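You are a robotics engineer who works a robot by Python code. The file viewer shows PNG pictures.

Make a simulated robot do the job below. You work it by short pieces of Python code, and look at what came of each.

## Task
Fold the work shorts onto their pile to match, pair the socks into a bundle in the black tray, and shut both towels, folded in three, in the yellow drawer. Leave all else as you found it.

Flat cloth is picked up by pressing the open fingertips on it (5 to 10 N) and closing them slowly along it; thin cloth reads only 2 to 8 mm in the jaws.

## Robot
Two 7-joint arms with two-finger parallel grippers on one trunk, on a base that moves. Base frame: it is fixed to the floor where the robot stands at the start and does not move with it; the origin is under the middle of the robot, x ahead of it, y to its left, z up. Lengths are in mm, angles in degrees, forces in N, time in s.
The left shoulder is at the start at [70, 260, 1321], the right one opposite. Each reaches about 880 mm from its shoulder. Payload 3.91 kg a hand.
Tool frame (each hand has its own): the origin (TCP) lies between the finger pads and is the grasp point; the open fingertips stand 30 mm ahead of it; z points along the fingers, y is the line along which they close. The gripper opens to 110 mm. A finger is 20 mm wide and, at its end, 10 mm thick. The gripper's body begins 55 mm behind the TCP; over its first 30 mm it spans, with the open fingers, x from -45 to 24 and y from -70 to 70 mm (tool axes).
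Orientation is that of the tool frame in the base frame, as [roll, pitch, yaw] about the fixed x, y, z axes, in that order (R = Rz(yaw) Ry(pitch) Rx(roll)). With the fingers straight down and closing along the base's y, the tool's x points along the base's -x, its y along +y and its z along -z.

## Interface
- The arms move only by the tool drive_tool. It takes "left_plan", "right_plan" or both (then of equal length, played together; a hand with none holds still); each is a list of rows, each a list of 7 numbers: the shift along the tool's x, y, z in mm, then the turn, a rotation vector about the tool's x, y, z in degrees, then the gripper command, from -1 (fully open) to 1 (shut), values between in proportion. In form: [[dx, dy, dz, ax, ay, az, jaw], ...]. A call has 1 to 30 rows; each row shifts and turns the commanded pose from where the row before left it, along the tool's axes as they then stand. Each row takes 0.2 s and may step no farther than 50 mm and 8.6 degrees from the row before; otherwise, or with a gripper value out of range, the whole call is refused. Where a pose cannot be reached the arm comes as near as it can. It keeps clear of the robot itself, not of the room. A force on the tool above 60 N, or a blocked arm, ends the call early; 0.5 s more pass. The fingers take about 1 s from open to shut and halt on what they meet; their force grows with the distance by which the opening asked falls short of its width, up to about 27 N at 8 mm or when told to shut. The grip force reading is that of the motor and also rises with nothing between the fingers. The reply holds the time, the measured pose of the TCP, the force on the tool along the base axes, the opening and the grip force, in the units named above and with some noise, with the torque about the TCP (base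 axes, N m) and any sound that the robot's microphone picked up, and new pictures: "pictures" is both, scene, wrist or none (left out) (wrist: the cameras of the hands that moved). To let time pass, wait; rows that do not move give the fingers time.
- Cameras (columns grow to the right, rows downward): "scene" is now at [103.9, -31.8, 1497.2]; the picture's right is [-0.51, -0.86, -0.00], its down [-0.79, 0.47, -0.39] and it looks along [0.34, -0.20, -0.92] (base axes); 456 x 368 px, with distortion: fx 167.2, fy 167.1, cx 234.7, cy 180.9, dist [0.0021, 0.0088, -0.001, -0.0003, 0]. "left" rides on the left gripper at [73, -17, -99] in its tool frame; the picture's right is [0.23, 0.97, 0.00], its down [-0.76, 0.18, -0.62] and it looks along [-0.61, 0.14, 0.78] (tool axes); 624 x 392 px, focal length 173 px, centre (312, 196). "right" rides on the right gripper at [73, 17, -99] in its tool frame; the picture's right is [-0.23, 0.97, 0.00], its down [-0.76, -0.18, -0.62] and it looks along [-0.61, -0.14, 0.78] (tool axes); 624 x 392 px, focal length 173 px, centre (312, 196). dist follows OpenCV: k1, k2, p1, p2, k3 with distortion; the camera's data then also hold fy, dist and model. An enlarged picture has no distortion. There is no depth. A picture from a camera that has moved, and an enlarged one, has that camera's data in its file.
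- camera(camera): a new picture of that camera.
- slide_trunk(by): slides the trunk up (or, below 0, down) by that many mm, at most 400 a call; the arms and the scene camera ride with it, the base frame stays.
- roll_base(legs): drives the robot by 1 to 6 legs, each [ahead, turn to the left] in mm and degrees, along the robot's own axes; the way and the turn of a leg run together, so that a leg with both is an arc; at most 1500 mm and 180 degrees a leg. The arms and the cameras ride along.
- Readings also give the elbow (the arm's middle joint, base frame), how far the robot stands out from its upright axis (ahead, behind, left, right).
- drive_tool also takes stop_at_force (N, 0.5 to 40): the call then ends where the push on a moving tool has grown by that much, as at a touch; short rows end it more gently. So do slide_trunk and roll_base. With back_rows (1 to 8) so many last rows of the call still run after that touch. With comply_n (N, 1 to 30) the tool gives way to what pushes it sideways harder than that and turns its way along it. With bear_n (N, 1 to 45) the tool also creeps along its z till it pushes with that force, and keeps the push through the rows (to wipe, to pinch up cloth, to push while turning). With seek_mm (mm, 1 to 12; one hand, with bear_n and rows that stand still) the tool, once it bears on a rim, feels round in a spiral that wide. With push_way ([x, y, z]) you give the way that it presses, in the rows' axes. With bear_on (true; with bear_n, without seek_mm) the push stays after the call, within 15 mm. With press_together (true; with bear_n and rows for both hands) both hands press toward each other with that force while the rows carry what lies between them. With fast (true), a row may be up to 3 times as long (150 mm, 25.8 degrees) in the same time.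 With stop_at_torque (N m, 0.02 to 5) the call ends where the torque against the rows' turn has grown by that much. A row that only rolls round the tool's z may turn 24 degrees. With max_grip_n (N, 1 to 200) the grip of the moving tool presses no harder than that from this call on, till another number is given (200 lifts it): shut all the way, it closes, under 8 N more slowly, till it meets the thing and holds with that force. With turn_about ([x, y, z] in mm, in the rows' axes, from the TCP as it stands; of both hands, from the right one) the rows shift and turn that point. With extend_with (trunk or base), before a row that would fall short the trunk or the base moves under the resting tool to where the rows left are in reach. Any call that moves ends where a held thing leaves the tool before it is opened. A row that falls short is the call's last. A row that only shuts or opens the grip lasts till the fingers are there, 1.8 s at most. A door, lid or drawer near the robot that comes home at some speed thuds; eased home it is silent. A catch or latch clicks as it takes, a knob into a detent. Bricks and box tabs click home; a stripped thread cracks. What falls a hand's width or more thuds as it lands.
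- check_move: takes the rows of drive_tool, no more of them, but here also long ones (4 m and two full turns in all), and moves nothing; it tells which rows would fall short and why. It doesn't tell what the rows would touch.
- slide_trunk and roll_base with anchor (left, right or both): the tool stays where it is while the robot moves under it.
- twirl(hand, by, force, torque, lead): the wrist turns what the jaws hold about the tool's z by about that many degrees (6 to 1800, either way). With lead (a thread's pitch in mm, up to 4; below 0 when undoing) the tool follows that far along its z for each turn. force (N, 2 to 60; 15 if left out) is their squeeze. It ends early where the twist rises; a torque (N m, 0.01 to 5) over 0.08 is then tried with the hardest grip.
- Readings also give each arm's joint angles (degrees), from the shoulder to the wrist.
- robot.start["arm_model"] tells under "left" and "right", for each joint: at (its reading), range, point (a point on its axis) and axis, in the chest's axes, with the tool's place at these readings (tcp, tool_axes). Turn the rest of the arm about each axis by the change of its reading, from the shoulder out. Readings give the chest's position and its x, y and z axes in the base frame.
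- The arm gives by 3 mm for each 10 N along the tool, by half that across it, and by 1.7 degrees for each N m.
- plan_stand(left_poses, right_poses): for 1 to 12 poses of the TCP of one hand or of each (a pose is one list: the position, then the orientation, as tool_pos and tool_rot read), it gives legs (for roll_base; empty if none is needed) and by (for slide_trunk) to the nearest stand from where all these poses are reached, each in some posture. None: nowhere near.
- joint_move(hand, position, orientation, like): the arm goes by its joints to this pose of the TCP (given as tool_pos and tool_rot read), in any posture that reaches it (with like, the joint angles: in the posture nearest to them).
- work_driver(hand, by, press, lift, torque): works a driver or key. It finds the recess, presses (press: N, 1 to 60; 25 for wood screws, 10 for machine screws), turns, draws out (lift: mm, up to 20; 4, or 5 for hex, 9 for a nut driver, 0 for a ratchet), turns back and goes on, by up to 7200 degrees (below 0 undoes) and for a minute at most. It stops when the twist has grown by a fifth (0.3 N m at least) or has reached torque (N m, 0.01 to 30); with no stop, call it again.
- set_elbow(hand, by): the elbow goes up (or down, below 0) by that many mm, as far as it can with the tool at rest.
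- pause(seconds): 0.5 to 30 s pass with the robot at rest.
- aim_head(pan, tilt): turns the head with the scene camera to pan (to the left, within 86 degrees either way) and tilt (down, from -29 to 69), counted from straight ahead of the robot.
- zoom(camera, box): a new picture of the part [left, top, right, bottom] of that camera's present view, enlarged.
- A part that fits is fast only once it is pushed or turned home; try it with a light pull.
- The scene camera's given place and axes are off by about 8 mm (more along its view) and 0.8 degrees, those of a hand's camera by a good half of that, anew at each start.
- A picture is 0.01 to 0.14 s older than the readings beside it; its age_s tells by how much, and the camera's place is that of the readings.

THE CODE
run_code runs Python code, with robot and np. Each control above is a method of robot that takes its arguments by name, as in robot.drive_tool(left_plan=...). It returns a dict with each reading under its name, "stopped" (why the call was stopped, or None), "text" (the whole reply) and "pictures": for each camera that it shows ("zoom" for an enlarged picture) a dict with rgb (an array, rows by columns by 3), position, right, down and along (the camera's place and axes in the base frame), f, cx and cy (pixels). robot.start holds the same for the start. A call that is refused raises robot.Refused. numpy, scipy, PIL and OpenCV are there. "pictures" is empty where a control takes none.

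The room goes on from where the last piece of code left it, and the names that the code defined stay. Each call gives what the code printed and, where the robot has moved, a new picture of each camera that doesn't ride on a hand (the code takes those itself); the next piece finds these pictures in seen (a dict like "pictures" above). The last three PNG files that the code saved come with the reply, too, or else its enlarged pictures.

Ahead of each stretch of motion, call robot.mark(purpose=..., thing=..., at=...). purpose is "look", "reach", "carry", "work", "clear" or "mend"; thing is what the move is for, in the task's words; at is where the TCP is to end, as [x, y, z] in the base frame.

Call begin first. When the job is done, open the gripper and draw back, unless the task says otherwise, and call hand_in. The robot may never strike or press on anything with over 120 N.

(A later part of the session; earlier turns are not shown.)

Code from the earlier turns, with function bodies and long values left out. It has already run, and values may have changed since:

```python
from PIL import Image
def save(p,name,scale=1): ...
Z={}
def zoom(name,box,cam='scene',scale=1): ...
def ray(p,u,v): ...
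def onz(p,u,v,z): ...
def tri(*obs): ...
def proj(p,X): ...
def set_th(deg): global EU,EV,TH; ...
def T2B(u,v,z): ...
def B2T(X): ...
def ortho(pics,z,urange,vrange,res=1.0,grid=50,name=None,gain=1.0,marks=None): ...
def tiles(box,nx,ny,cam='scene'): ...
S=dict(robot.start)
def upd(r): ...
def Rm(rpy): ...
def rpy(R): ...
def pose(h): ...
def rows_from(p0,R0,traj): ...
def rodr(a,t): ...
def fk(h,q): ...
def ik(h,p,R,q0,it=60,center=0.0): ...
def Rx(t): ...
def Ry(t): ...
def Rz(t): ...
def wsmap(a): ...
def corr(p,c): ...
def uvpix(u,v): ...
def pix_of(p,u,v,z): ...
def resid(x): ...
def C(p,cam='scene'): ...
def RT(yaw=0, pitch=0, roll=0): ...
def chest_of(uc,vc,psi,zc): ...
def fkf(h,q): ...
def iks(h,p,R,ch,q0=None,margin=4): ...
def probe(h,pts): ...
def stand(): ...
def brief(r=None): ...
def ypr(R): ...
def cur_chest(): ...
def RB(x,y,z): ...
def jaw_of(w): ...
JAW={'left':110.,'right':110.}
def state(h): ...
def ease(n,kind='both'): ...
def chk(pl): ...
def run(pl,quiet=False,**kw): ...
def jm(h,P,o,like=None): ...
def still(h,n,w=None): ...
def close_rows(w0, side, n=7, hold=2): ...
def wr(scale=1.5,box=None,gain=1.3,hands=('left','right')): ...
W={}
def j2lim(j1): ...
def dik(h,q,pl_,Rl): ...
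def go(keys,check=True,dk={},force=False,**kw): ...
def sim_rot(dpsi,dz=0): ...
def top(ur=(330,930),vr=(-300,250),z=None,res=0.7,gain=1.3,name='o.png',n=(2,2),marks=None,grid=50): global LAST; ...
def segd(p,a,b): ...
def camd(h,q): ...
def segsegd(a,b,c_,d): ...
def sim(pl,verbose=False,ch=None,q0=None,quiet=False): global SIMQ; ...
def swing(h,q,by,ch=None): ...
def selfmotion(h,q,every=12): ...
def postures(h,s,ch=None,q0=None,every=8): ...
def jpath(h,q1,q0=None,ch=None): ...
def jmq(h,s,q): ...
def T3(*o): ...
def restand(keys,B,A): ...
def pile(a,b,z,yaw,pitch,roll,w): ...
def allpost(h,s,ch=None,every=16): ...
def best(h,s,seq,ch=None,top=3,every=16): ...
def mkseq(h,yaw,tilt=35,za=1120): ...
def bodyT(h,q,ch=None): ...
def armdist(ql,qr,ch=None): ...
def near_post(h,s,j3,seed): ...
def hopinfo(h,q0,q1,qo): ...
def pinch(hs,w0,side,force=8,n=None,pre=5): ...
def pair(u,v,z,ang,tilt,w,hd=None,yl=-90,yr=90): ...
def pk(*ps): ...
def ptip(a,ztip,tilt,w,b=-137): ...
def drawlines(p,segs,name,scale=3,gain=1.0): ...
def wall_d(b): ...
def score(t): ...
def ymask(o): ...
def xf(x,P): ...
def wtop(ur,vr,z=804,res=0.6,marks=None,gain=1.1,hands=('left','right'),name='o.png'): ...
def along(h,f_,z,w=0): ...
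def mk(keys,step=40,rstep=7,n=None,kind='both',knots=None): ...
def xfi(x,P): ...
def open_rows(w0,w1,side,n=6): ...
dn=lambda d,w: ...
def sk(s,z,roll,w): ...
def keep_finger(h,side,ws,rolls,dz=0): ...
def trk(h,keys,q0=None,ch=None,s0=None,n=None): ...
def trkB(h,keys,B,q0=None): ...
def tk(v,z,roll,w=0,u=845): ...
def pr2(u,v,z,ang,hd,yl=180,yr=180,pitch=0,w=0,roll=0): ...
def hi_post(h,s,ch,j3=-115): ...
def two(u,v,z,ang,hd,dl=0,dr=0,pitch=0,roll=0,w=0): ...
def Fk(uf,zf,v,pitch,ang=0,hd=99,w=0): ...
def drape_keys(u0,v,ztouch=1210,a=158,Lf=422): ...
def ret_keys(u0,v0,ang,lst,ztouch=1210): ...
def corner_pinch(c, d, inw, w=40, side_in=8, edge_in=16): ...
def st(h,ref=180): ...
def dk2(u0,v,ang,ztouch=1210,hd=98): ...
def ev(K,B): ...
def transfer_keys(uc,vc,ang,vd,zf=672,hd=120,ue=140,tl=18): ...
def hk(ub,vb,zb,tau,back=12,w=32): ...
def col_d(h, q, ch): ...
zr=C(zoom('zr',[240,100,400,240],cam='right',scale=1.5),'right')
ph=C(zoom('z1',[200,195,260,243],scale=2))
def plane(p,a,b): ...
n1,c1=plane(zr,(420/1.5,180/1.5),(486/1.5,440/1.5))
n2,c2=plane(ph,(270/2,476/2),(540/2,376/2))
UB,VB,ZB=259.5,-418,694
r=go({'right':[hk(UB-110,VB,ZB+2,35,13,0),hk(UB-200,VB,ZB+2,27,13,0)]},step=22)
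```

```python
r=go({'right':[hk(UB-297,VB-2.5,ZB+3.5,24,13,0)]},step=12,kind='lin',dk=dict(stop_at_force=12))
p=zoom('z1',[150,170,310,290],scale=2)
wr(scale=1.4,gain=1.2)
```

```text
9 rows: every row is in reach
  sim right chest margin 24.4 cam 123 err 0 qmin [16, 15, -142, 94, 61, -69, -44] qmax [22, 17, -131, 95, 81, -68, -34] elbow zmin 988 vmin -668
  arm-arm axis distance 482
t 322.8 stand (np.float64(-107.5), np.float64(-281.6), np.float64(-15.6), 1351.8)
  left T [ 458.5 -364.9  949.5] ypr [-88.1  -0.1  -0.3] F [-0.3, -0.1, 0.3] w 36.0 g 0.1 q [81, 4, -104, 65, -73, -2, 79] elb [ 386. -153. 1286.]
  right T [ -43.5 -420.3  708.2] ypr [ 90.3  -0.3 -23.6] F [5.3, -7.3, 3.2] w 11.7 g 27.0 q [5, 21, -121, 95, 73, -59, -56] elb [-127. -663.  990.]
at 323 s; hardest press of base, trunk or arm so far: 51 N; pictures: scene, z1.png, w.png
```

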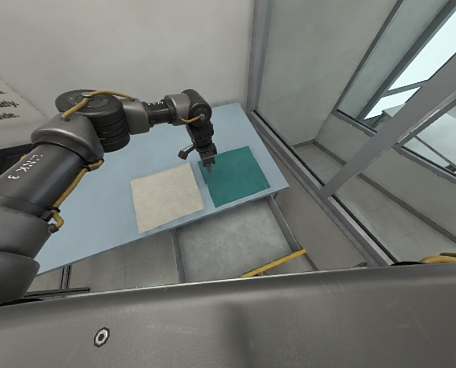

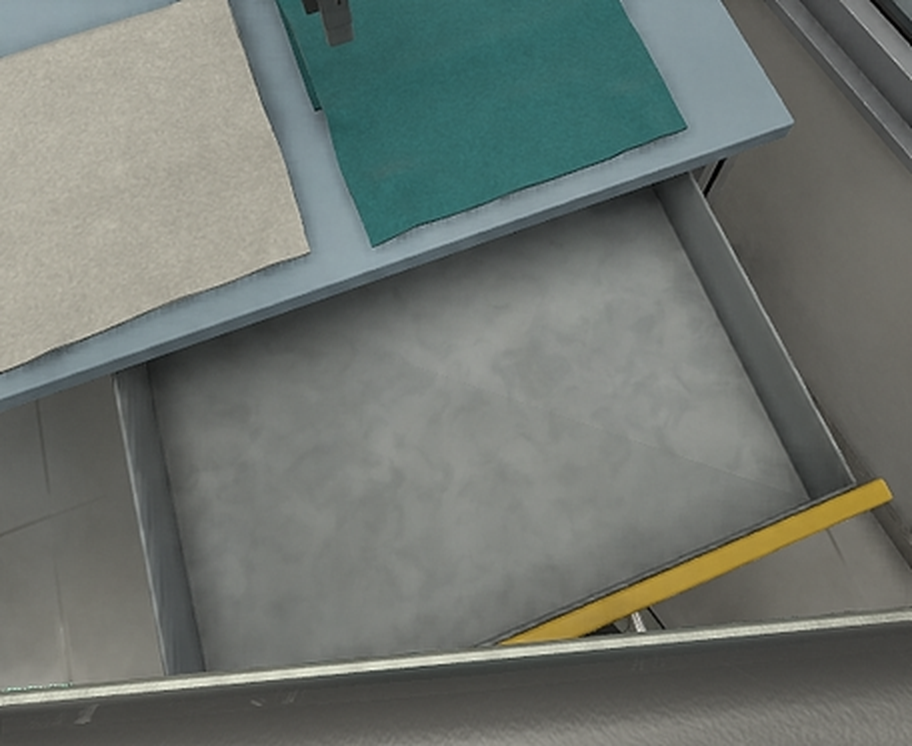

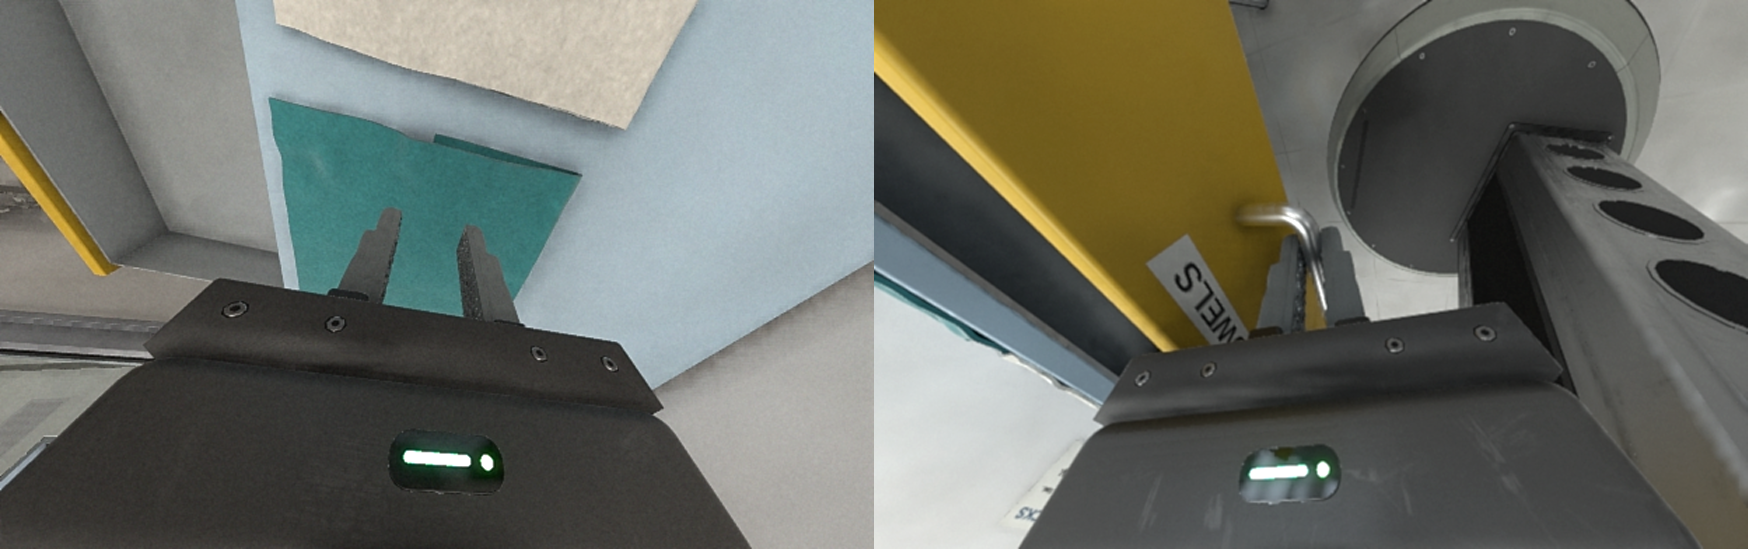

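```python
ph=C(Z['z1']); wl=C(W['left'],'left')
for nm,a,b in [('floorRF',(168,230),(807,498)),('topRF',(119,265),(853,481)),('yelIn',(112,272),(883,479)),('yelOut',(97,275),(892,497))]:
    print(nm,T3((wl,a[0]/1.4,a[1]/1.4),(ph,b[0]/2,b[1]/2)))
for nm,(x,y) in dict(floorL1=(148,365),floorL2=(204,668),floorR1=(652,190),floorR2=(807,498)).items(): print(nm,[B2T(onz(ph,x/2,y/2,z)).round().tolist() for z in (630,650,670)])
wtop((380,620),(-460,-280),z=804,res=0.3,hands=('left',))
```

```text
floorRF (array([  21.8, -629. ,  655.4]), [3.5, 3.5])
topRF (array([  20.2, -638.9,  747.5]), [1.1, 1.1])
yelIn (array([  11.7, -654.8,  754.4]), [4.9, 4.9])
yelOut (array([-4.000e-01, -6.531e+02,  7.636e+02]), [2.0, 2.0])
floorL1 [[341.0, -120.0, 630.0], [334.0, -125.0, 650.0], [327.0, -129.0, 670.0]]
floorL2 [[82.0, -118.0, 630.0], [81.0, -122.0, 650.0], [79.0, -127.0, 670.0]]
floorR1 [[339.0, -642.0, 630.0], [332.0, -635.0, 650.0], [325.0, -628.0, 670.0]]
floorR2 [[23.0, -641.0, 630.0], [23.0, -634.0, 650.0], [23.0, -627.0, 670.0]]
at 323 s; hardest press of base, trunk or arm so far: 51 N; pictures: o.png
```

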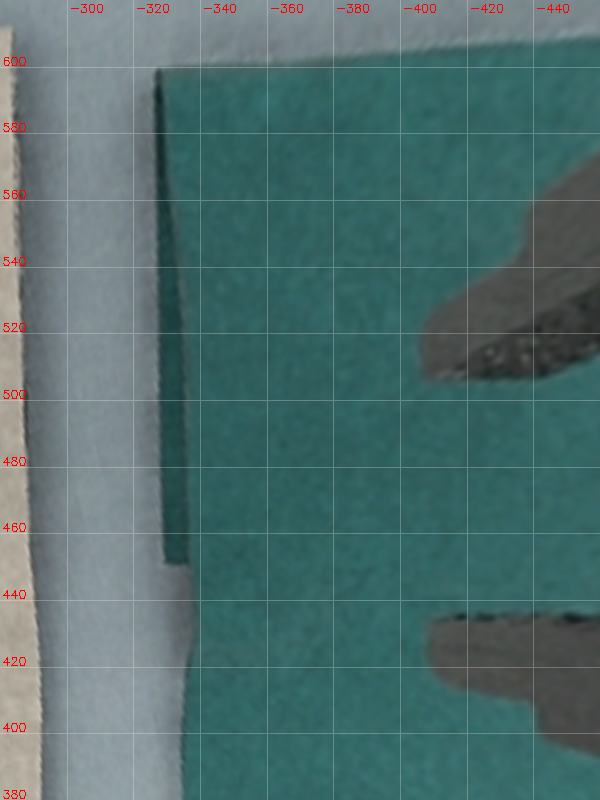

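```python
HD=112
def tkeys(uc,vc,ang,vd,zf=652,ue=138,tl=18,hd=112):
    return [pair(uc-8,vc,930,ang,0,0,hd),pair(uc-60,vc+(vd-vc)*0.3,1005,ang*0.7,0,0,hd),pair(ue+140,vd,985,0,0,0,hd),pair(ue+128,vd,zf+30+140,0,0,0,hd),pair(ue+62,vd,zf+30+75,0,tl/2,0,hd),pair(ue,vd,zf+30+12,0,tl,0,hd)]
s=st('right',90); hov=pair(470,-484,900,2,0,40)
kr=[(s[0]-2,s[1],s[2]+10,90,0,-24,33),(s[0]-6,s[1]-2,s[2]+50,90,0,-20,34),(-35,-440,825,90,0,-10,36),(110,-520,890,91,0,0,38),(350,-590,915,92,0,0,40),hov['right']]
a=trk('right',kr,s0=s); print(a)
P0_=pair(470,-484,836,2,0,0)
TK=[P0_]+tkeys(470,-484,2,-385)
print(trk('right',[k['right'] for k in TK],q0=a[-1],s0=np.array(hov['right'])))
lk=[np.array(k['left']) for k in TK]
print(trk('left',lk,s0=st('left',-90)))
```

```text
(-2.2, 104, 93, 2, 224, [41, -7, -9, 54, 2, -96, -98])
(3.2, 102, 70, 2, 224, [-13, 14, -39, 94, 10, -58, -74])
(15.4, 176, 0, 2, 520, [41, 1, -126, 86, -56, -64, 105])
at 323 s; hardest press of base, trunk or arm so far: 51 N; pictures: none, as the robot has not moved
```

```python
kr0=[(s[0]-2,s[1],s[2]+10,90,0,-24,33),(s[0]-5,s[1]-2,s[2]+50,90,0,-20,36),(-36,-435,835,90,0,-12,40)]
pl=mk({'right':kr0},step=30); chk(pl); sim(pl); q1=SIMQ['right']; print(q1.round())
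hov=pair(470,-484,930,2,0,40)
q2=hi_post('right',hov['right'],cur_chest()); print(q2.round())
for t in np.linspace(0,1,11):
    q=q1+(q2-q1)*t; b=bodyT('right',q); P,Q,*_=fkf('right',q); c,Rc=cur_chest(); tip=B2T(Rc@(P+Q@np.array([0,0,30]))+c)
    print(round(t,1),'tip',tip.round(),'elb',b[1].round(),'cam',b[5].round(),'col',round(col_d('right',q,None)),'camd',round(camd('right',q)))
```

```text
6 rows: every row is in reach
  sim right chest margin 7.1 cam 141 err 0 qmin [-41, -1, -121, 96, 76, -60, -156] qmax [5, 24, -46, 129, 82, -56, -58] elbow zmin 990 vmin -663
  arm-arm axis distance 512
[ -41.   -1.  -46.  129.   82.  -57. -156.]
[  81.    1. -115.   38.  -67.   13.   25.]
0.0 tip [ -29. -435.  806.] elb [-328. -460. 1054.] cam [ -73. -508.  928.] col 47 camd 188
0.1 tip [ 104. -399.  815.] elb [-264. -477. 1013.] cam [  31. -472.  923.] col 65 camd 185
0.2 tip [ 214. -335.  849.] elb [-194. -496.  986.] cam [ 122. -422.  929.] col 100 camd 181
0.3 tip [ 284. -256.  885.] elb [-121. -516.  974.] cam [ 194. -365.  934.] col 155 camd 177
0.4 tip [ 313. -182.  900.] elb [ -47. -536.  978.] cam [ 247. -312.  929.] col 219 camd 175
0.5 tip [ 318. -137.  882.] elb [  24. -557.  997.] cam [ 287. -281.  907.] col 286 camd 175
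0.6 tip [ 322. -143.  836.] elb [  90. -576. 1031.] cam [ 323. -288.  873.] col 354 camd 177
0.7 tip [ 344. -207.  788.] elb [ 148. -594. 1078.] cam [ 365. -343.  845.] col 413 camd 180
0.8 tip [ 386. -320.  770.] elb [ 196. -609. 1137.] cam [ 411. -442.  852.] col 461 camd 184
0.9 tip [ 436. -459.  806.] elb [ 231. -621. 1204.] cam [ 448. -562.  913.] col 498 camd 188
1.0 tip [ 474. -596.  899.] elb [ 252. -630. 1277.] cam [ 459. -670. 1028.] col 520 camd 189
at 323 s; hardest press of base, trunk or arm so far: 51 N; pictures: scene
```

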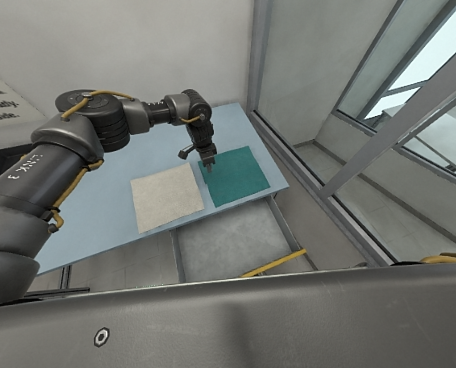

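```python
def showpath(h,keys,s0,q0=None,n=3):
    q=np.array(S[h+'_joint angles'],float) if q0 is None else q0
    for k in keys:
        a=trk(h,[k],q0=q,s0=np.array(s0),n=8); q=np.array(a[-1],float); s0=k
        b=bodyT(h,q); print('  ',np.round(k[:6]).tolist(),a,'elb',b[1].round(),'col',round(col_d(h,q,None)))
    return q
cands=[
 [(-47,-424,755,90,0,-22,34),(-45,-500,812,90,0,-25,36),(70,-570,840,90,0,-30,38),(220,-600,880,90,0,-25,40)],
 [(-47,-424,755,90,0,-22,34),(-40,-560,812,90,-15,-25,36),(80,-640,840,90,-15,-25,38),(230,-640,880,90,-10,-15,40)],
 [(-47,-424,755,90,0,-22,34),(-40,-470,812,90,15,-22,36),(80,-520,840,90,15,-22,38),(230,-570,880,90,10,-15,40)],
 [(-47,-424,755,90,0,-22,34),(-38,-430,812,90,0,-18,36),(100,-440,825,90,0,-25,38),(230,-500,870,90,0,-30,40)],
]
for c in cands:
    print('cand'); q=showpath('right',c,st('right',90))
    hopinfo('right',q,q2,np.array(S['left_joint angles'],float))
```

```text
cand
   [-47, -424, 755, 90, 0, -22] (29.6, 140, 0, 2, 300, [-6, 24, -106, 107, 82, -56, -82]) elb [-189. -661.  997.] col 69
   [-45, -500, 812, 90, 0, -25] (33.9, 152, 0, 2, 251, [-12, 37, -96, 125, 82, -49, -93]) elb [-233. -728. 1039.] col 137
   [70, -570, 840, 90, 0, -30] (46.0, 147, 0, 3, 155, [8, 48, -96, 128, 60, -60, -69]) elb [-147. -812. 1078.] col 251
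   [220, -600, 880, 90, 0, -25] (57.7, 120, 0, 15, 96, [49, 45, -89, 121, -53, -58, 37]) elb [  34. -846. 1162.] col 410
  hop right [81, 1, -115, 38, -67, 13, 25] dev 78 zmin 824 chest 23 cam 145 armdist 215 mid [ 334. -597.  824.]
cand
   [-47, -424, 755, 90, 0, -22] (29.6, 140, 0, 2, 300, [-6, 24, -106, 107, 82, -56, -82]) elb [-189. -661.  997.] col 69
   [-40, -560, 812, 90, -15, -25] (33.8, 155, 0, 2, 311, [-30, 30, -66, 124, 82, -44, -114]) elb [-309. -667. 1050.] col 114
   [80, -640, 840, 90, -15, -25] (38.4, 164, 0, 2, 253, [-14, 35, -57, 126, 77, -67, -115]) elb [-223. -723. 1033.] col 230
   [230, -640, 880, 90, -10, -15] (9.2, 137, 38, 2, 217, [17, 29, -60, 114, 76, -101, -118]) elb [ -43. -736. 1027.] col 373
  hop right [81, 1, -115, 38, -67, 13, 25] dev 160 zmin 855 chest 23 cam 137 armdist 107 mid [ 507. -471.  898.]
cand
   [-47, -424, 755, 90, 0, -22] (29.6, 140, 0, 2, 300, [-6, 24, -106, 107, 82, -56, -82]) elb [-189. -661.  997.] col 69
   [-40, -470, 812, 90, 15, -22] (34.7, 149, 0, 4, 177, [7, 44, -114, 126, 55, -51, -55]) elb [-154. -791. 1060.] col 176
   [80, -520, 840, 90, 15, -22] (53.0, 134, 0, 16, 101, [39, 49, -116, 128, 8, -56, -6]) elb [ -29. -851. 1134.] col 291
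   [230, -570, 880, 90, 10, -15] (58.8, 138, 0, 17, 93, [70, 38, -115, 116, -42, -35, 46]) elb [ 114. -832. 1231.] col 443
  hop right [81, 1, -115, 38, -67, 13, 25] dev 57 zmin 849 chest 23 cam 168 armdist 215 mid [ 369. -608.  855.]
cand
   [-47, -424, 755, 90, 0, -22] (29.6, 140, 0, 2, 300, [-6, 24, -106, 107, 82, -56, -82]) elb [-189. -661.  997.] col 69
   [-38, -430, 812, 90, 0, -18] (25.8, 153, 0, 2, 314, [-28, 18, -71, 123, 82, -54, -121]) elb [-293. -594. 1021.] col 51
   [100, -440, 825, 90, 0, -25] (19.3, 171, 0, 2, 397, [-15, 11, -64, 119, 80, -63, -125]) elb [-204. -572.  985.] col 134
   [230, -500, 870, 90, 0, -30] (17.8, 163, 0, 4, 356, [-4, 10, -47, 118, 60, -76, -119]) elb [-128. -592.  975.] col 230
  hop right [81, 1, -115, 38, -67, 13, 25] dev 277 zmin 829 chest 17 cam 159 armdist 77 mid [ 426. -283.  884.]
at 323 s; hardest press of base, trunk or arm so far: 51 N; pictures: none, as the robot has not moved
```

```python
pc=C(robot.camera(camera='scene')['pictures']['scene'])
print([B2T(onz(pc,x,y,40)).round().tolist() for x,y in [(283,160),(330,210),(372,262)]])
s=st('right',90)
kr=[(s[0],s[1],s[2]+1,90,0,-24,33),(-48,-425,756,90,5,-22,35),(-40,-468,814,90,16,-22,37),(80,-515,842,90,16,-21,38),(230,-565,880,90,10,-14,40)]
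robot.mark(purpose='clear',thing='yellow drawer',at=T2B(230,-565,880).tolist())
r=run({'right_plan':[[0,0,0,0,0,0,jaw_of(33)]]})
r=go({'right':kr[1:]},step=32,rstep=6)
```

```text
[[900.0, -1246.0, 40.0], [224.0, -1374.0, 40.0], [-260.0, -1415.0, 40.0]]
  * left_mean force [-0.36, -0.12, 0.42]
  * right_mean force [0.54, -0.02, 0.23]
t 324.5 stand (np.float64(-107.5), np.float64(-281.6), np.float64(-15.7), 1351.8)
  left T [ 458.4 -364.4  949.8] ypr [-88.1  -0.1  -0.3] F [-0.3, -0.3, 0.4] w 36.0 g 0.1 q [81, 4, -104, 65, -73, -2, 79] elb [ 386. -153. 1286.]
  right T [ -44.2 -419.4  708. ] ypr [ 89.1   0.9 -23.4] F [0.5, 0.0, 0.2] w 32.7 g 0.1 q [5, 22, -120, 95, 72, -59, -54] elb [-129. -667.  991.]
16 rows: every row is in reach
  sim right chest margin 30.7 cam 135 err 0 qmin [5, 22, -141, 98, -25, -60, -66] qmax [85, 43, -121, 129, 80, -32, 55] elbow zmin 992 vmin -836
  arm-arm axis distance 317
t 328.4 stand (np.float64(-107.5), np.float64(-281.6), np.float64(-15.7), 1352.0)
  left T [ 458.5 -364.3  949.6] ypr [-88.1  -0.1  -0.3] F [-0.9, -0.1, 0.1] w 36.0 g 0.1 q [81, 4, -104, 65, -73, -2, 79] elb [ 386. -153. 1286.]
  right T [ 229.2 -561.3  879.8] ypr [ 90.3  10.  -14. ] F [0.1, -0.2, -0.1] w 38.7 g 0.0 q [73, 35, -119, 116, -40, -34, 50] elb [ 132. -822. 1245.]
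at 328 s; hardest press of base, trunk or arm so far: 51 N; pictures: scene
```

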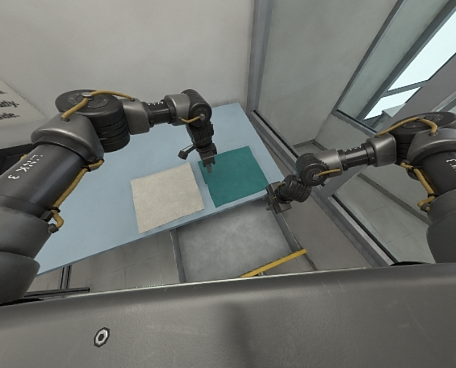

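```python
hov=pair(470,-484,885,2,0,40)
robot.mark(purpose='reach',thing='teal towel',at=T2B(*pair(470,-484,836,2,0,40)['right'][:3]).tolist())
l0=st('left',-90); lm=(l0+np.array(hov['left']))/2
r=go({'right':[(380,-590,895,91,3,-4,40),hov['right']],'left':[lm,hov['left']]},step=36)
wtop((380,560),{'left':(-440,-290),'right':(-680,-530)},z=805,res=0.25,marks=[hov['left'][:2],hov['right'][:2]],gain=1.4)
```

```text
8 rows: every row is in reach
  sim left chest margin 20.1 cam 184 err 0 qmin [75, -1, -109, 51, -73, -2, 72] qmax [81, 4, -104, 65, -67, -1, 79] elbow zmin 1245 vmin -182
  sim right chest margin 18.1 cam 172 err 0 qmin [75, -3, -129, 32, -57, -31, 29] qmax [81, 34, -117, 114, -42, 24, 52] elbow zmin 1250 vmin -816
  arm-arm axis distance 198
t 330.4 stand (np.float64(-107.5), np.float64(-281.6), np.float64(-15.7), 1351.8)
  left T [ 465.8 -371.9  885.6] ypr [-88.1   0.1   0.1] F [-0.5, -0.2, 0.3] w 39.0 g 0.1 q [75, -1, -108, 52, -67, -1, 72] elb [ 366. -180. 1244.]
  right T [ 473.2 -595.9  884.3] ypr [91.8  0.3  0.2] F [-0.2, -0.2, -0.1] w 38.7 g 0.1 q [77, -4, -128, 30, -58, 24, 28] elb [ 249. -599. 1247.]
at 330 s; hardest press of base, trunk or arm so far: 51 N; pictures: scene, o.png
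```

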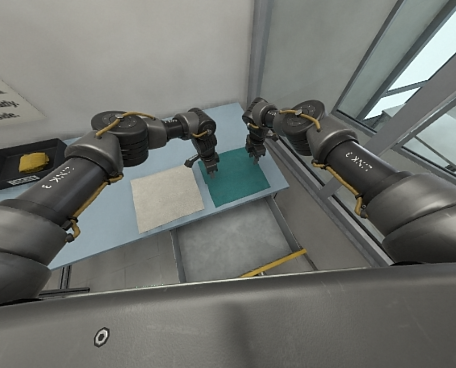

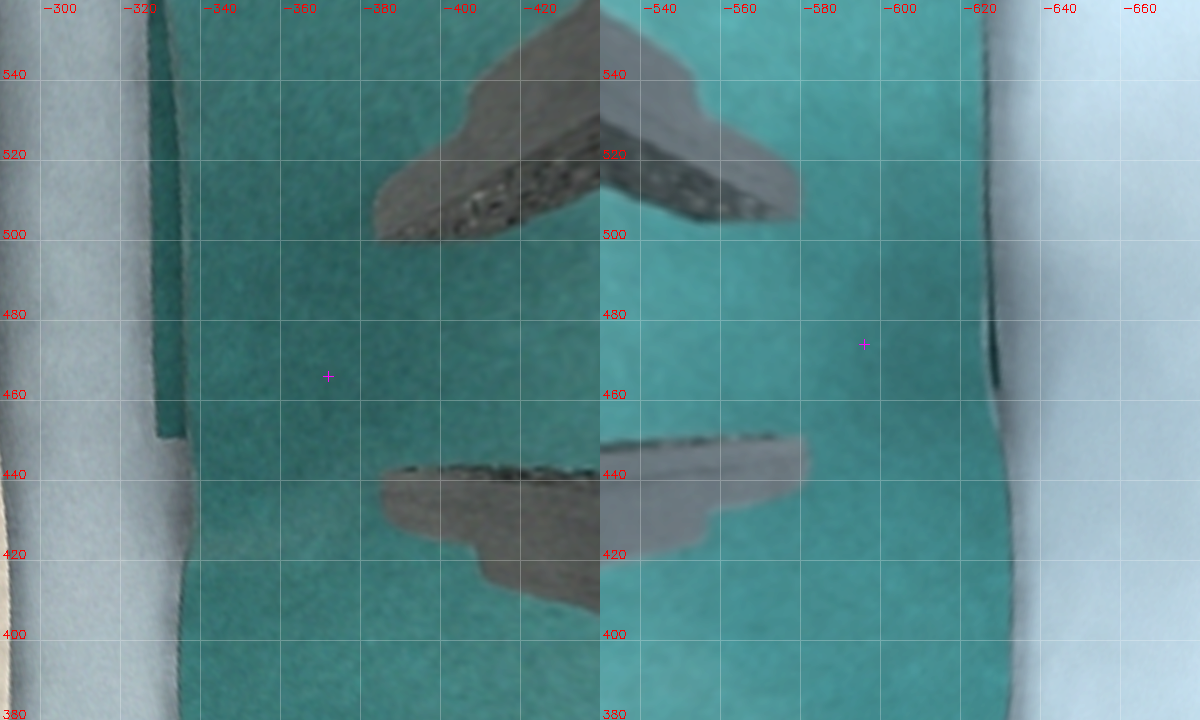

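```python
G=pair(472,-482,841,2.2,0,39)
r=go(pk(G),step=20)
if r and not r.get('stopped'):
    r=pinch(('left','right'),39,0,force=8,pre=5)
wr(scale=1.4,gain=1.4)
```

```text
3 rows: every row is in reach
  sim left chest margin 15.9 cam 185 err 0 qmin [70, -5, -111, 40, -65, -1, 67] qmax [73, -2, -109, 48, -63, 1, 70] elbow zmin 1215 vmin -200
  sim right chest margin 9.9 cam 190 err 3 qmin [69, -10, -146, 14, -56, 28, 27] qmax [74, -6, -132, 24, -48, 38, 34] elbow zmin 1195 vmin -582
  arm-arm axis distance 185
t 331.7 stand (np.float64(-107.5), np.float64(-281.6), np.float64(-15.6), 1351.4)
  left T [ 467.8 -370.4  841. ] ypr [-87.6  -0.    0. ] F [-0.4, -0.1, 0.3] w 39.0 g 0.0 q [70, -5, -111, 41, -63, 1, 67] elb [ 348. -199. 1215.]
  right T [ 475.2 -593.1  842. ] ypr [92.2 -0.  -0.2] F [0.2, -0.2, 0.1] w 38.7 g 0.0 q [70, -10, -147, 18, -46, 38, 37] elb [ 237. -563. 1201.]
  * right hand out of reach, approached as far as the arm can row 1 (row 1: joint 3 at its end (1 is at the shoulder); short by 0.0 mm and 0.0 degrees)
t 332.3 stand (np.float64(-107.5), np.float64(-281.6), np.float64(-15.6), 1351.4)
  left T [ 468.4 -370.4  838.7] ypr [-87.6  -0.    0. ] F [-0.7, 0.2, 1.4] w 38.7 g 0.0 q [70, -5, -112, 40, -62, 2, 67] elb [ 346. -201. 1213.]
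  right T [ 473.7 -592.6  839.9] ypr [92.2 -0.  -0.2] F [0.6, -0.2, 0.2] w 38.7 g 0.1 q [70, -10, -146, 18, -46, 37, 36] elb [ 236. -563. 1201.]
at 332 s; hardest press of base, trunk or arm so far: 51 N; pictures: scene, w.png
```

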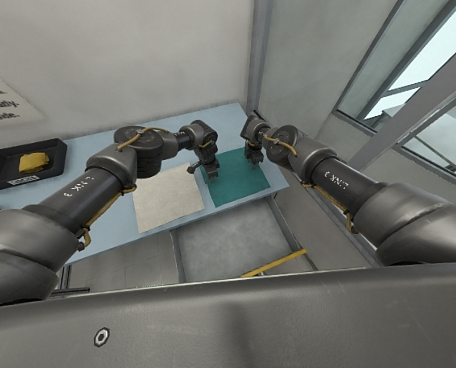

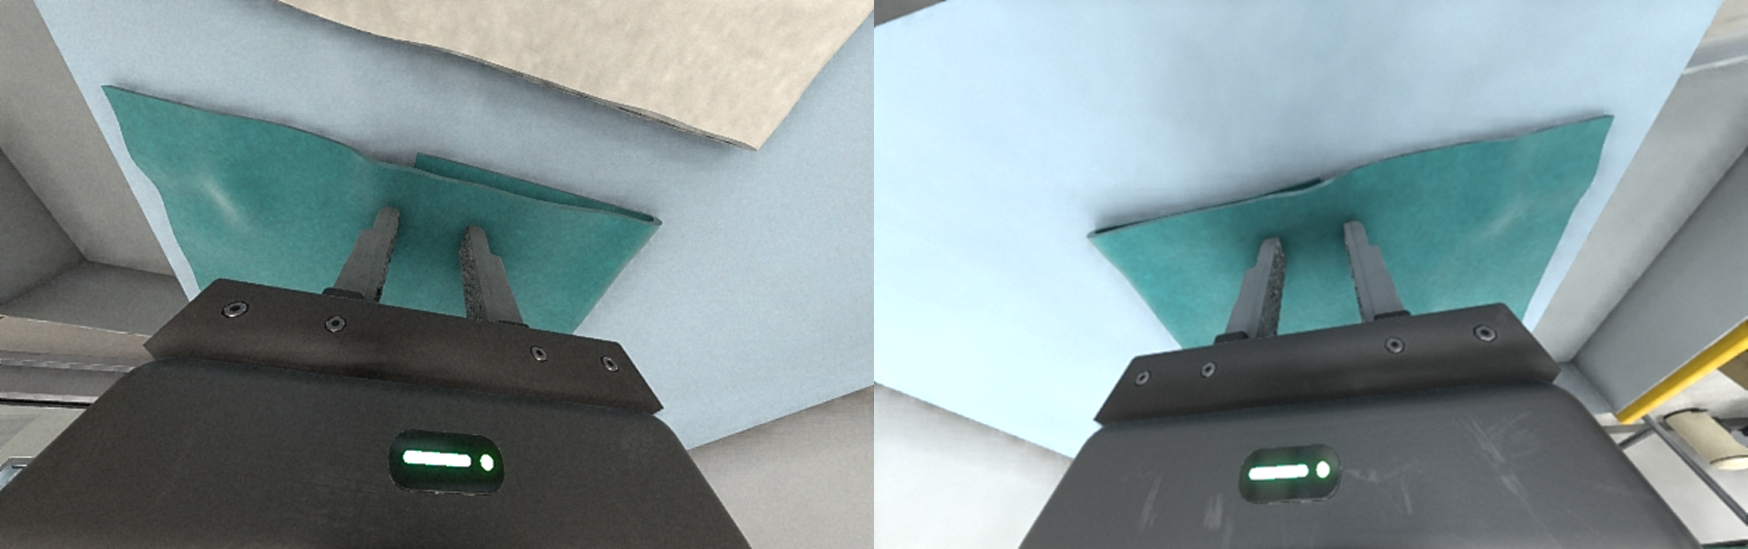

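```python
r=upd(robot.slide_trunk(by=-32,anchor='both')); brief(r)
print(st('left',-90).round(1),st('right',90).round(1))
```

```text
* right hand out of reach, approached as far as the arm can row 1
t 332.8 stand (np.float64(-107.5), np.float64(-281.6), np.float64(-15.6), 1351.4)
  left T [ 468.3 -370.5  838.6] ypr [-87.6  -0.    0. ] F [-0.6, 0.2, 1.8] w 38.7 g 0.1 q [70, -5, -112, 40, -62, 2, 67] elb [ 346. -201. 1213.]
  right T [ 473.6 -592.6  839.9] ypr [92.2 -0.  -0.2] F [0.6, -0.1, 0.3] w 38.7 g 0.2 q [70, -10, -146, 18, -46, 37, 36] elb [ 236. -563. 1201.]
[ 468.3 -370.5  838.6  -87.6   -0.     0.     0. ] [ 4.736e+02 -5.926e+02  8.399e+02  9.220e+01 -0.000e+00 -2.000e-01
  0.000e+00]
at 333 s; hardest press of base, trunk or arm so far: 51 N; pictures: scene
```

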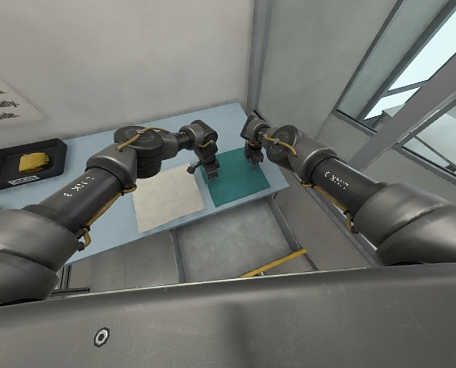

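```python
JAW['left']=JAW['right']=39
robot.mark(purpose='mend',thing='teal towel',at=T2B(*G['right'][:3]).tolist())
G=pair(472,-482,884,2.2,0,39)
r=go(pk(G),step=20)
if r and not r.get('stopped'):
    r=upd(robot.slide_trunk(by=-40)); brief(r)
```

```text
3 rows: every row is in reach
  sim left chest margin 17.3 cam 185 err 0 qmin [72, -3, -110, 44, -67, -1, 68] qmax [75, -1, -108, 51, -64, 0, 71] elbow zmin 1223 vmin -193
  sim right chest margin 12.4 cam 191 err 0 qmin [72, -8, -139, 21, -57, 25, 28] qmax [77, -5, -130, 28, -51, 33, 31] elbow zmin 1215 vmin -593
  arm-arm axis distance 188
t 333.9 stand (np.float64(-107.5), np.float64(-281.6), np.float64(-15.7), 1351.3)
  left T [ 467.7 -369.6  883.7] ypr [-87.6   0.    0.1] F [-0.6, 0.0, 0.2] w 39.0 g 0.1 q [74, -1, -107, 51, -67, -2, 71] elb [ 367. -179. 1242.]
  right T [ 476.6 -594.4  884.3] ypr [92.2 -0.  -0.2] F [0.2, -0.3, -0.2] w 38.7 g 0.2 q [77, -4, -130, 30, -56, 24, 29] elb [ 251. -597. 1248.]
t 335.1 stand (np.float64(-107.5), np.float64(-281.6), np.float64(-15.6), 1312.2)
  left T [ 467.5 -369.9  844.4] ypr [-87.6   0.1   0. ] F [-0.6, 0.1, 0.2] w 39.0 g 0.0 q [75, -1, -108, 51, -67, -1, 72] elb [ 366. -180. 1204.]
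  right T [ 476.3 -594.4  845.4] ypr [92.2 -0.  -0.1] F [0.1, -0.2, -0.1] w 38.7 g 0.2 q [77, -5, -129, 29, -57, 24, 28] elb [ 251. -595. 1206.]
at 335 s; hardest press of base, trunk or arm so far: 51 N; pictures: scene
```

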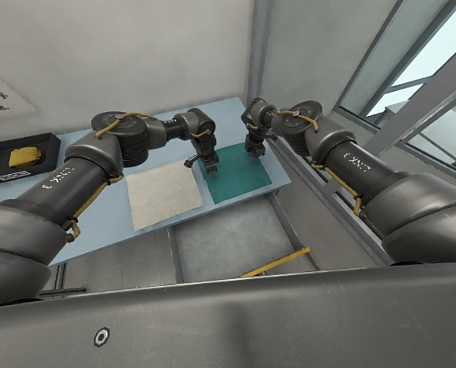

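```python
robot.mark(purpose='reach',thing='teal towel',at=T2B(476,-594,835).tolist())
r=pinch(('left','right'),39,0,force=8,pre=6)
wr(scale=1.4,gain=1.4)
a=zoom('zl',[230,80,400,200],cam='left',scale=1.1); b=zoom('zr',[230,80,400,200],cam='right',scale=1.1)
```

```text
* left_mean force [-0.08, -0.08, 7.19]
  * right_mean force [-0.19, 0.7, 7.02]
t 343.2 stand (np.float64(-107.5), np.float64(-281.6), np.float64(-15.6), 1312.2)
  left T [ 467.7 -370.   836.3] ypr [-87.8  -0.1   0.4] F [-0.2, -0.1, 8.1] w 7.8 g 22.0 q [74, -2, -108, 49, -66, -1, 70] elb [ 362. -184. 1198.]
  right T [ 477.2 -593.5  836. ] ypr [92.1 -0.  -0.3] F [-0.7, 1.2, 7.7] w 7.5 g 7.0 q [74, -7, -133, 22, -56, 29, 27] elb [ 247. -577. 1191.]
at 343 s; hardest press of base, trunk or arm so far: 51 N; pictures: scene, w.png, zl.png, zr.png
```

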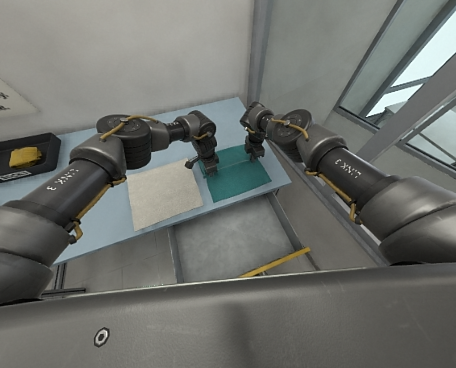

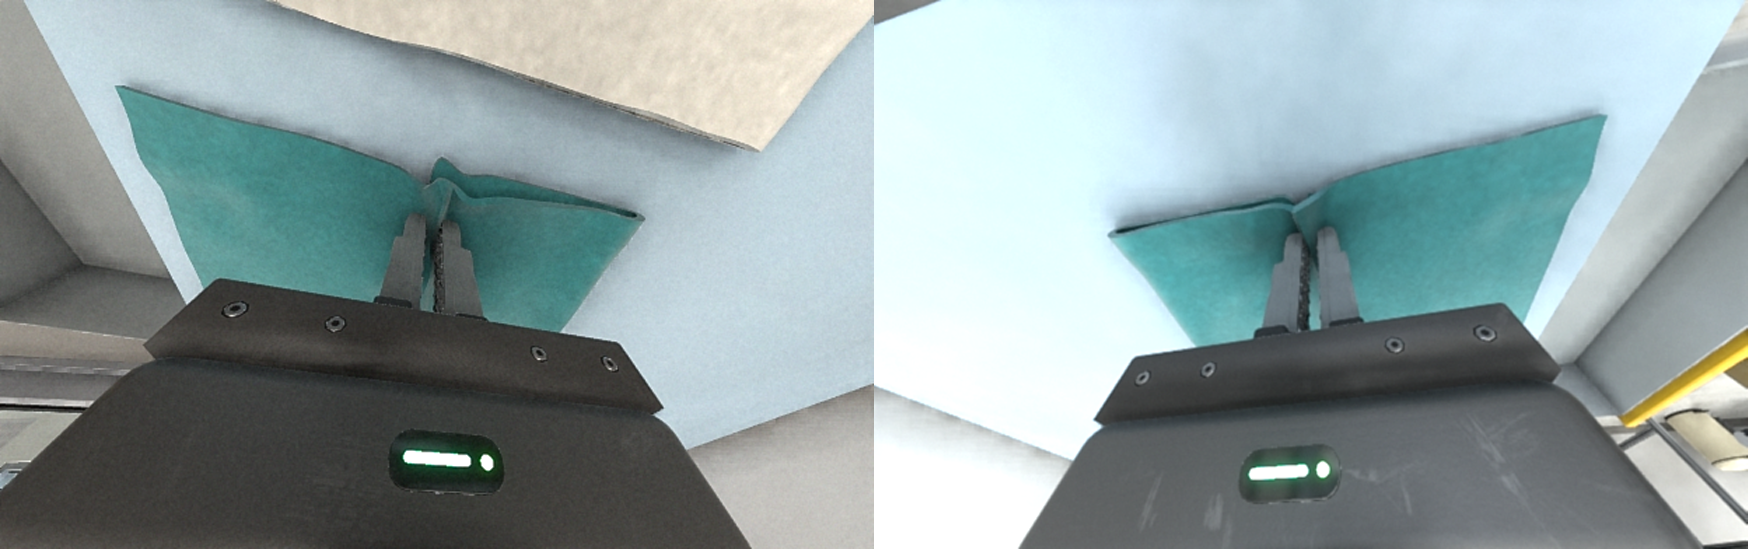

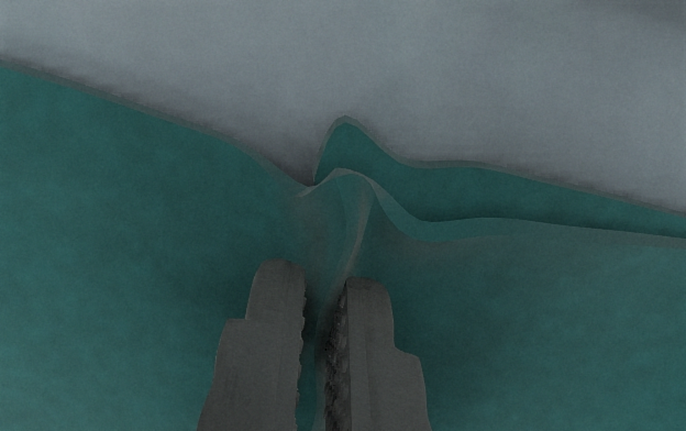

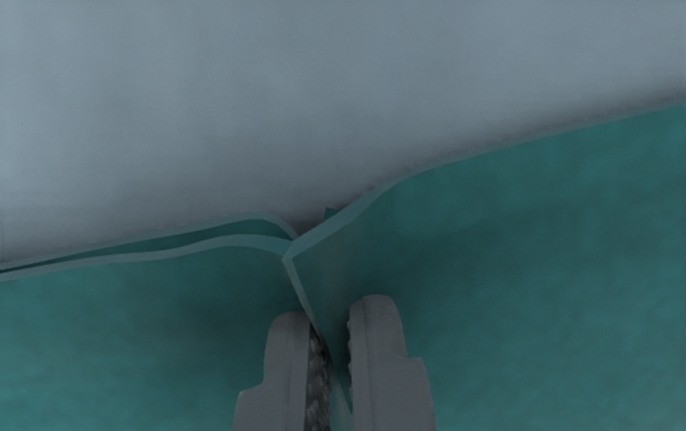

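```python
robot.mark(purpose='carry',thing='teal towel',at=T2B(138,-490,695).tolist())
r=go(pk(pair(470,-482,880,2.2,0,0),pair(462,-480,950,2.0,0,0,hd=113)),step=22)
wr(scale=1.4,gain=1.4)
p=zoom('z1',[180,115,300,215],scale=2)
```

```text
6 rows: every row is in reach
  sim left chest margin 20.1 cam 181 err 0 qmin [75, -1, -108, 51, -78, -2, 71] qmax [84, 4, -101, 68, -67, -1, 81] elbow zmin 1205 vmin -181
  sim right chest margin 15.8 cam 189 err 0 qmin [76, -6, -129, 26, -69, 13, 26] qmax [88, 6, -114, 53, -58, 25, 32] elbow zmin 1203 vmin -660
  arm-arm axis distance 195
t 344.9 stand (np.float64(-107.5), np.float64(-281.6), np.float64(-15.6), 1310.0)
  left T [ 458.4 -366.8  945.7] ypr [-88.3  -0.1  -0.1] F [-0.4, -0.8, -0.4] w 7.5 g 22.2 q [87, 4, -108, 70, -72, 3, 84] elb [ 391. -154. 1282.]
  right T [ 466.6 -593.7  944.8] ypr [92.2  0.2  0.4] F [-0.1, 0.8, -0.7] w 6.3 g 3.5 q [88, 6, -115, 53, -69, 14, 32] elb [ 251. -660. 1285.]
at 345 s; hardest press of base, trunk or arm so far: 51 N; pictures: scene, w.png, z1.png
```

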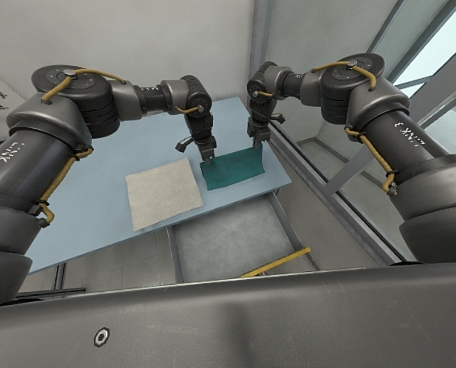

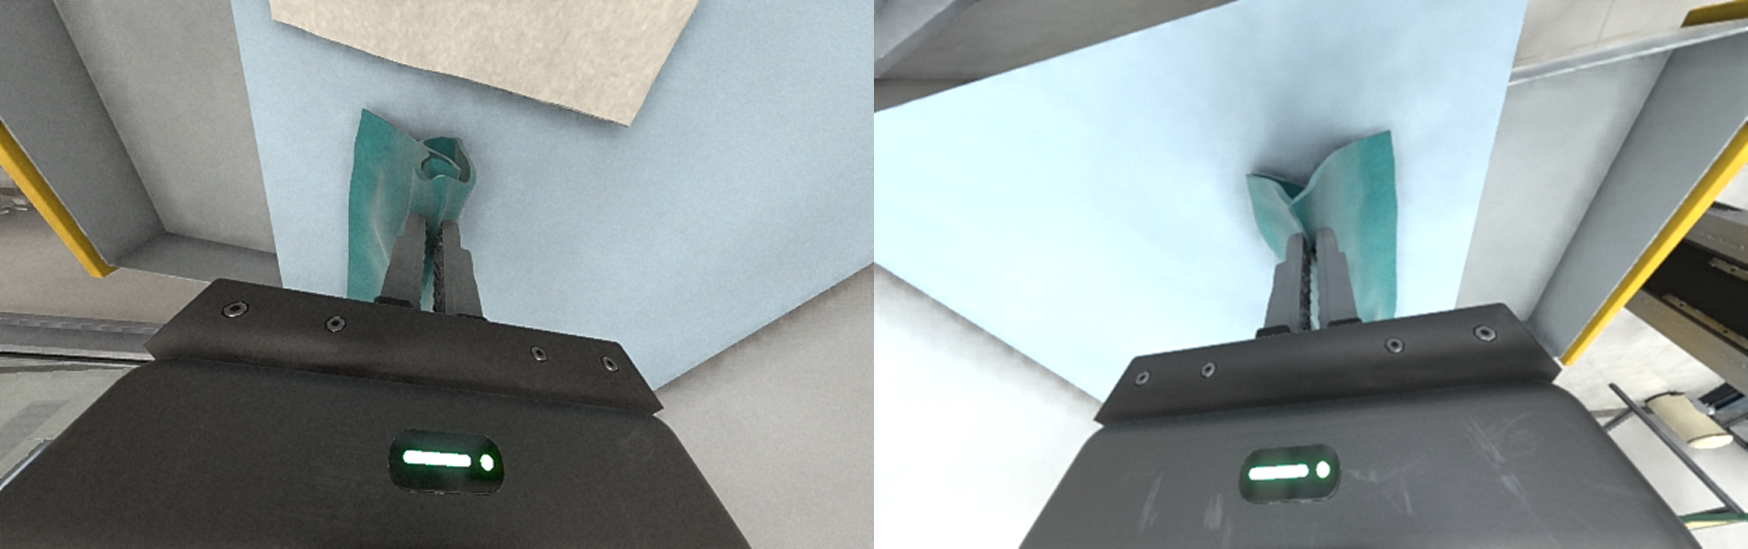

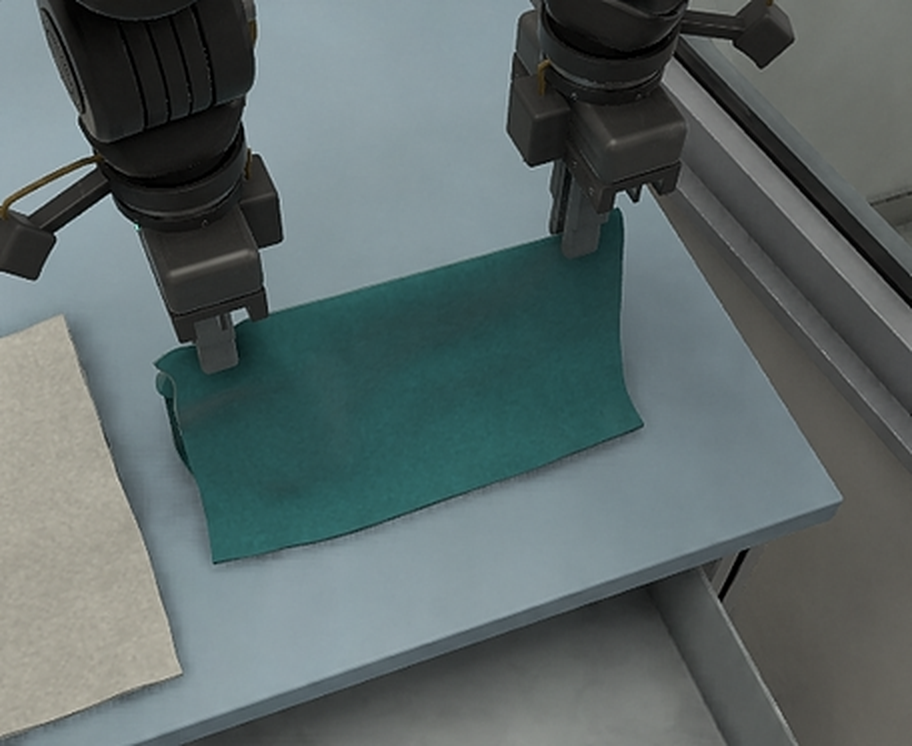

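```python
a=zoom('zl',[240,70,380,180],cam='left',scale=1.3); b=zoom('zr',[250,80,390,190],cam='right',scale=1.3)
for n_ in ('zl','zr'):
    im=np.asarray(Z[n_]['rgb']).astype(float); im=np.clip((im/255)**0.7*255*1.3,0,255).astype('uint8'); Image.fromarray(im).resize((int(im.shape[1]*1.3),int(im.shape[0]*1.3))).save(n_+'.png')
```

```text
at 345 s; hardest press of base, trunk or arm so far: 51 N; pictures: zl.png, zr.png
```

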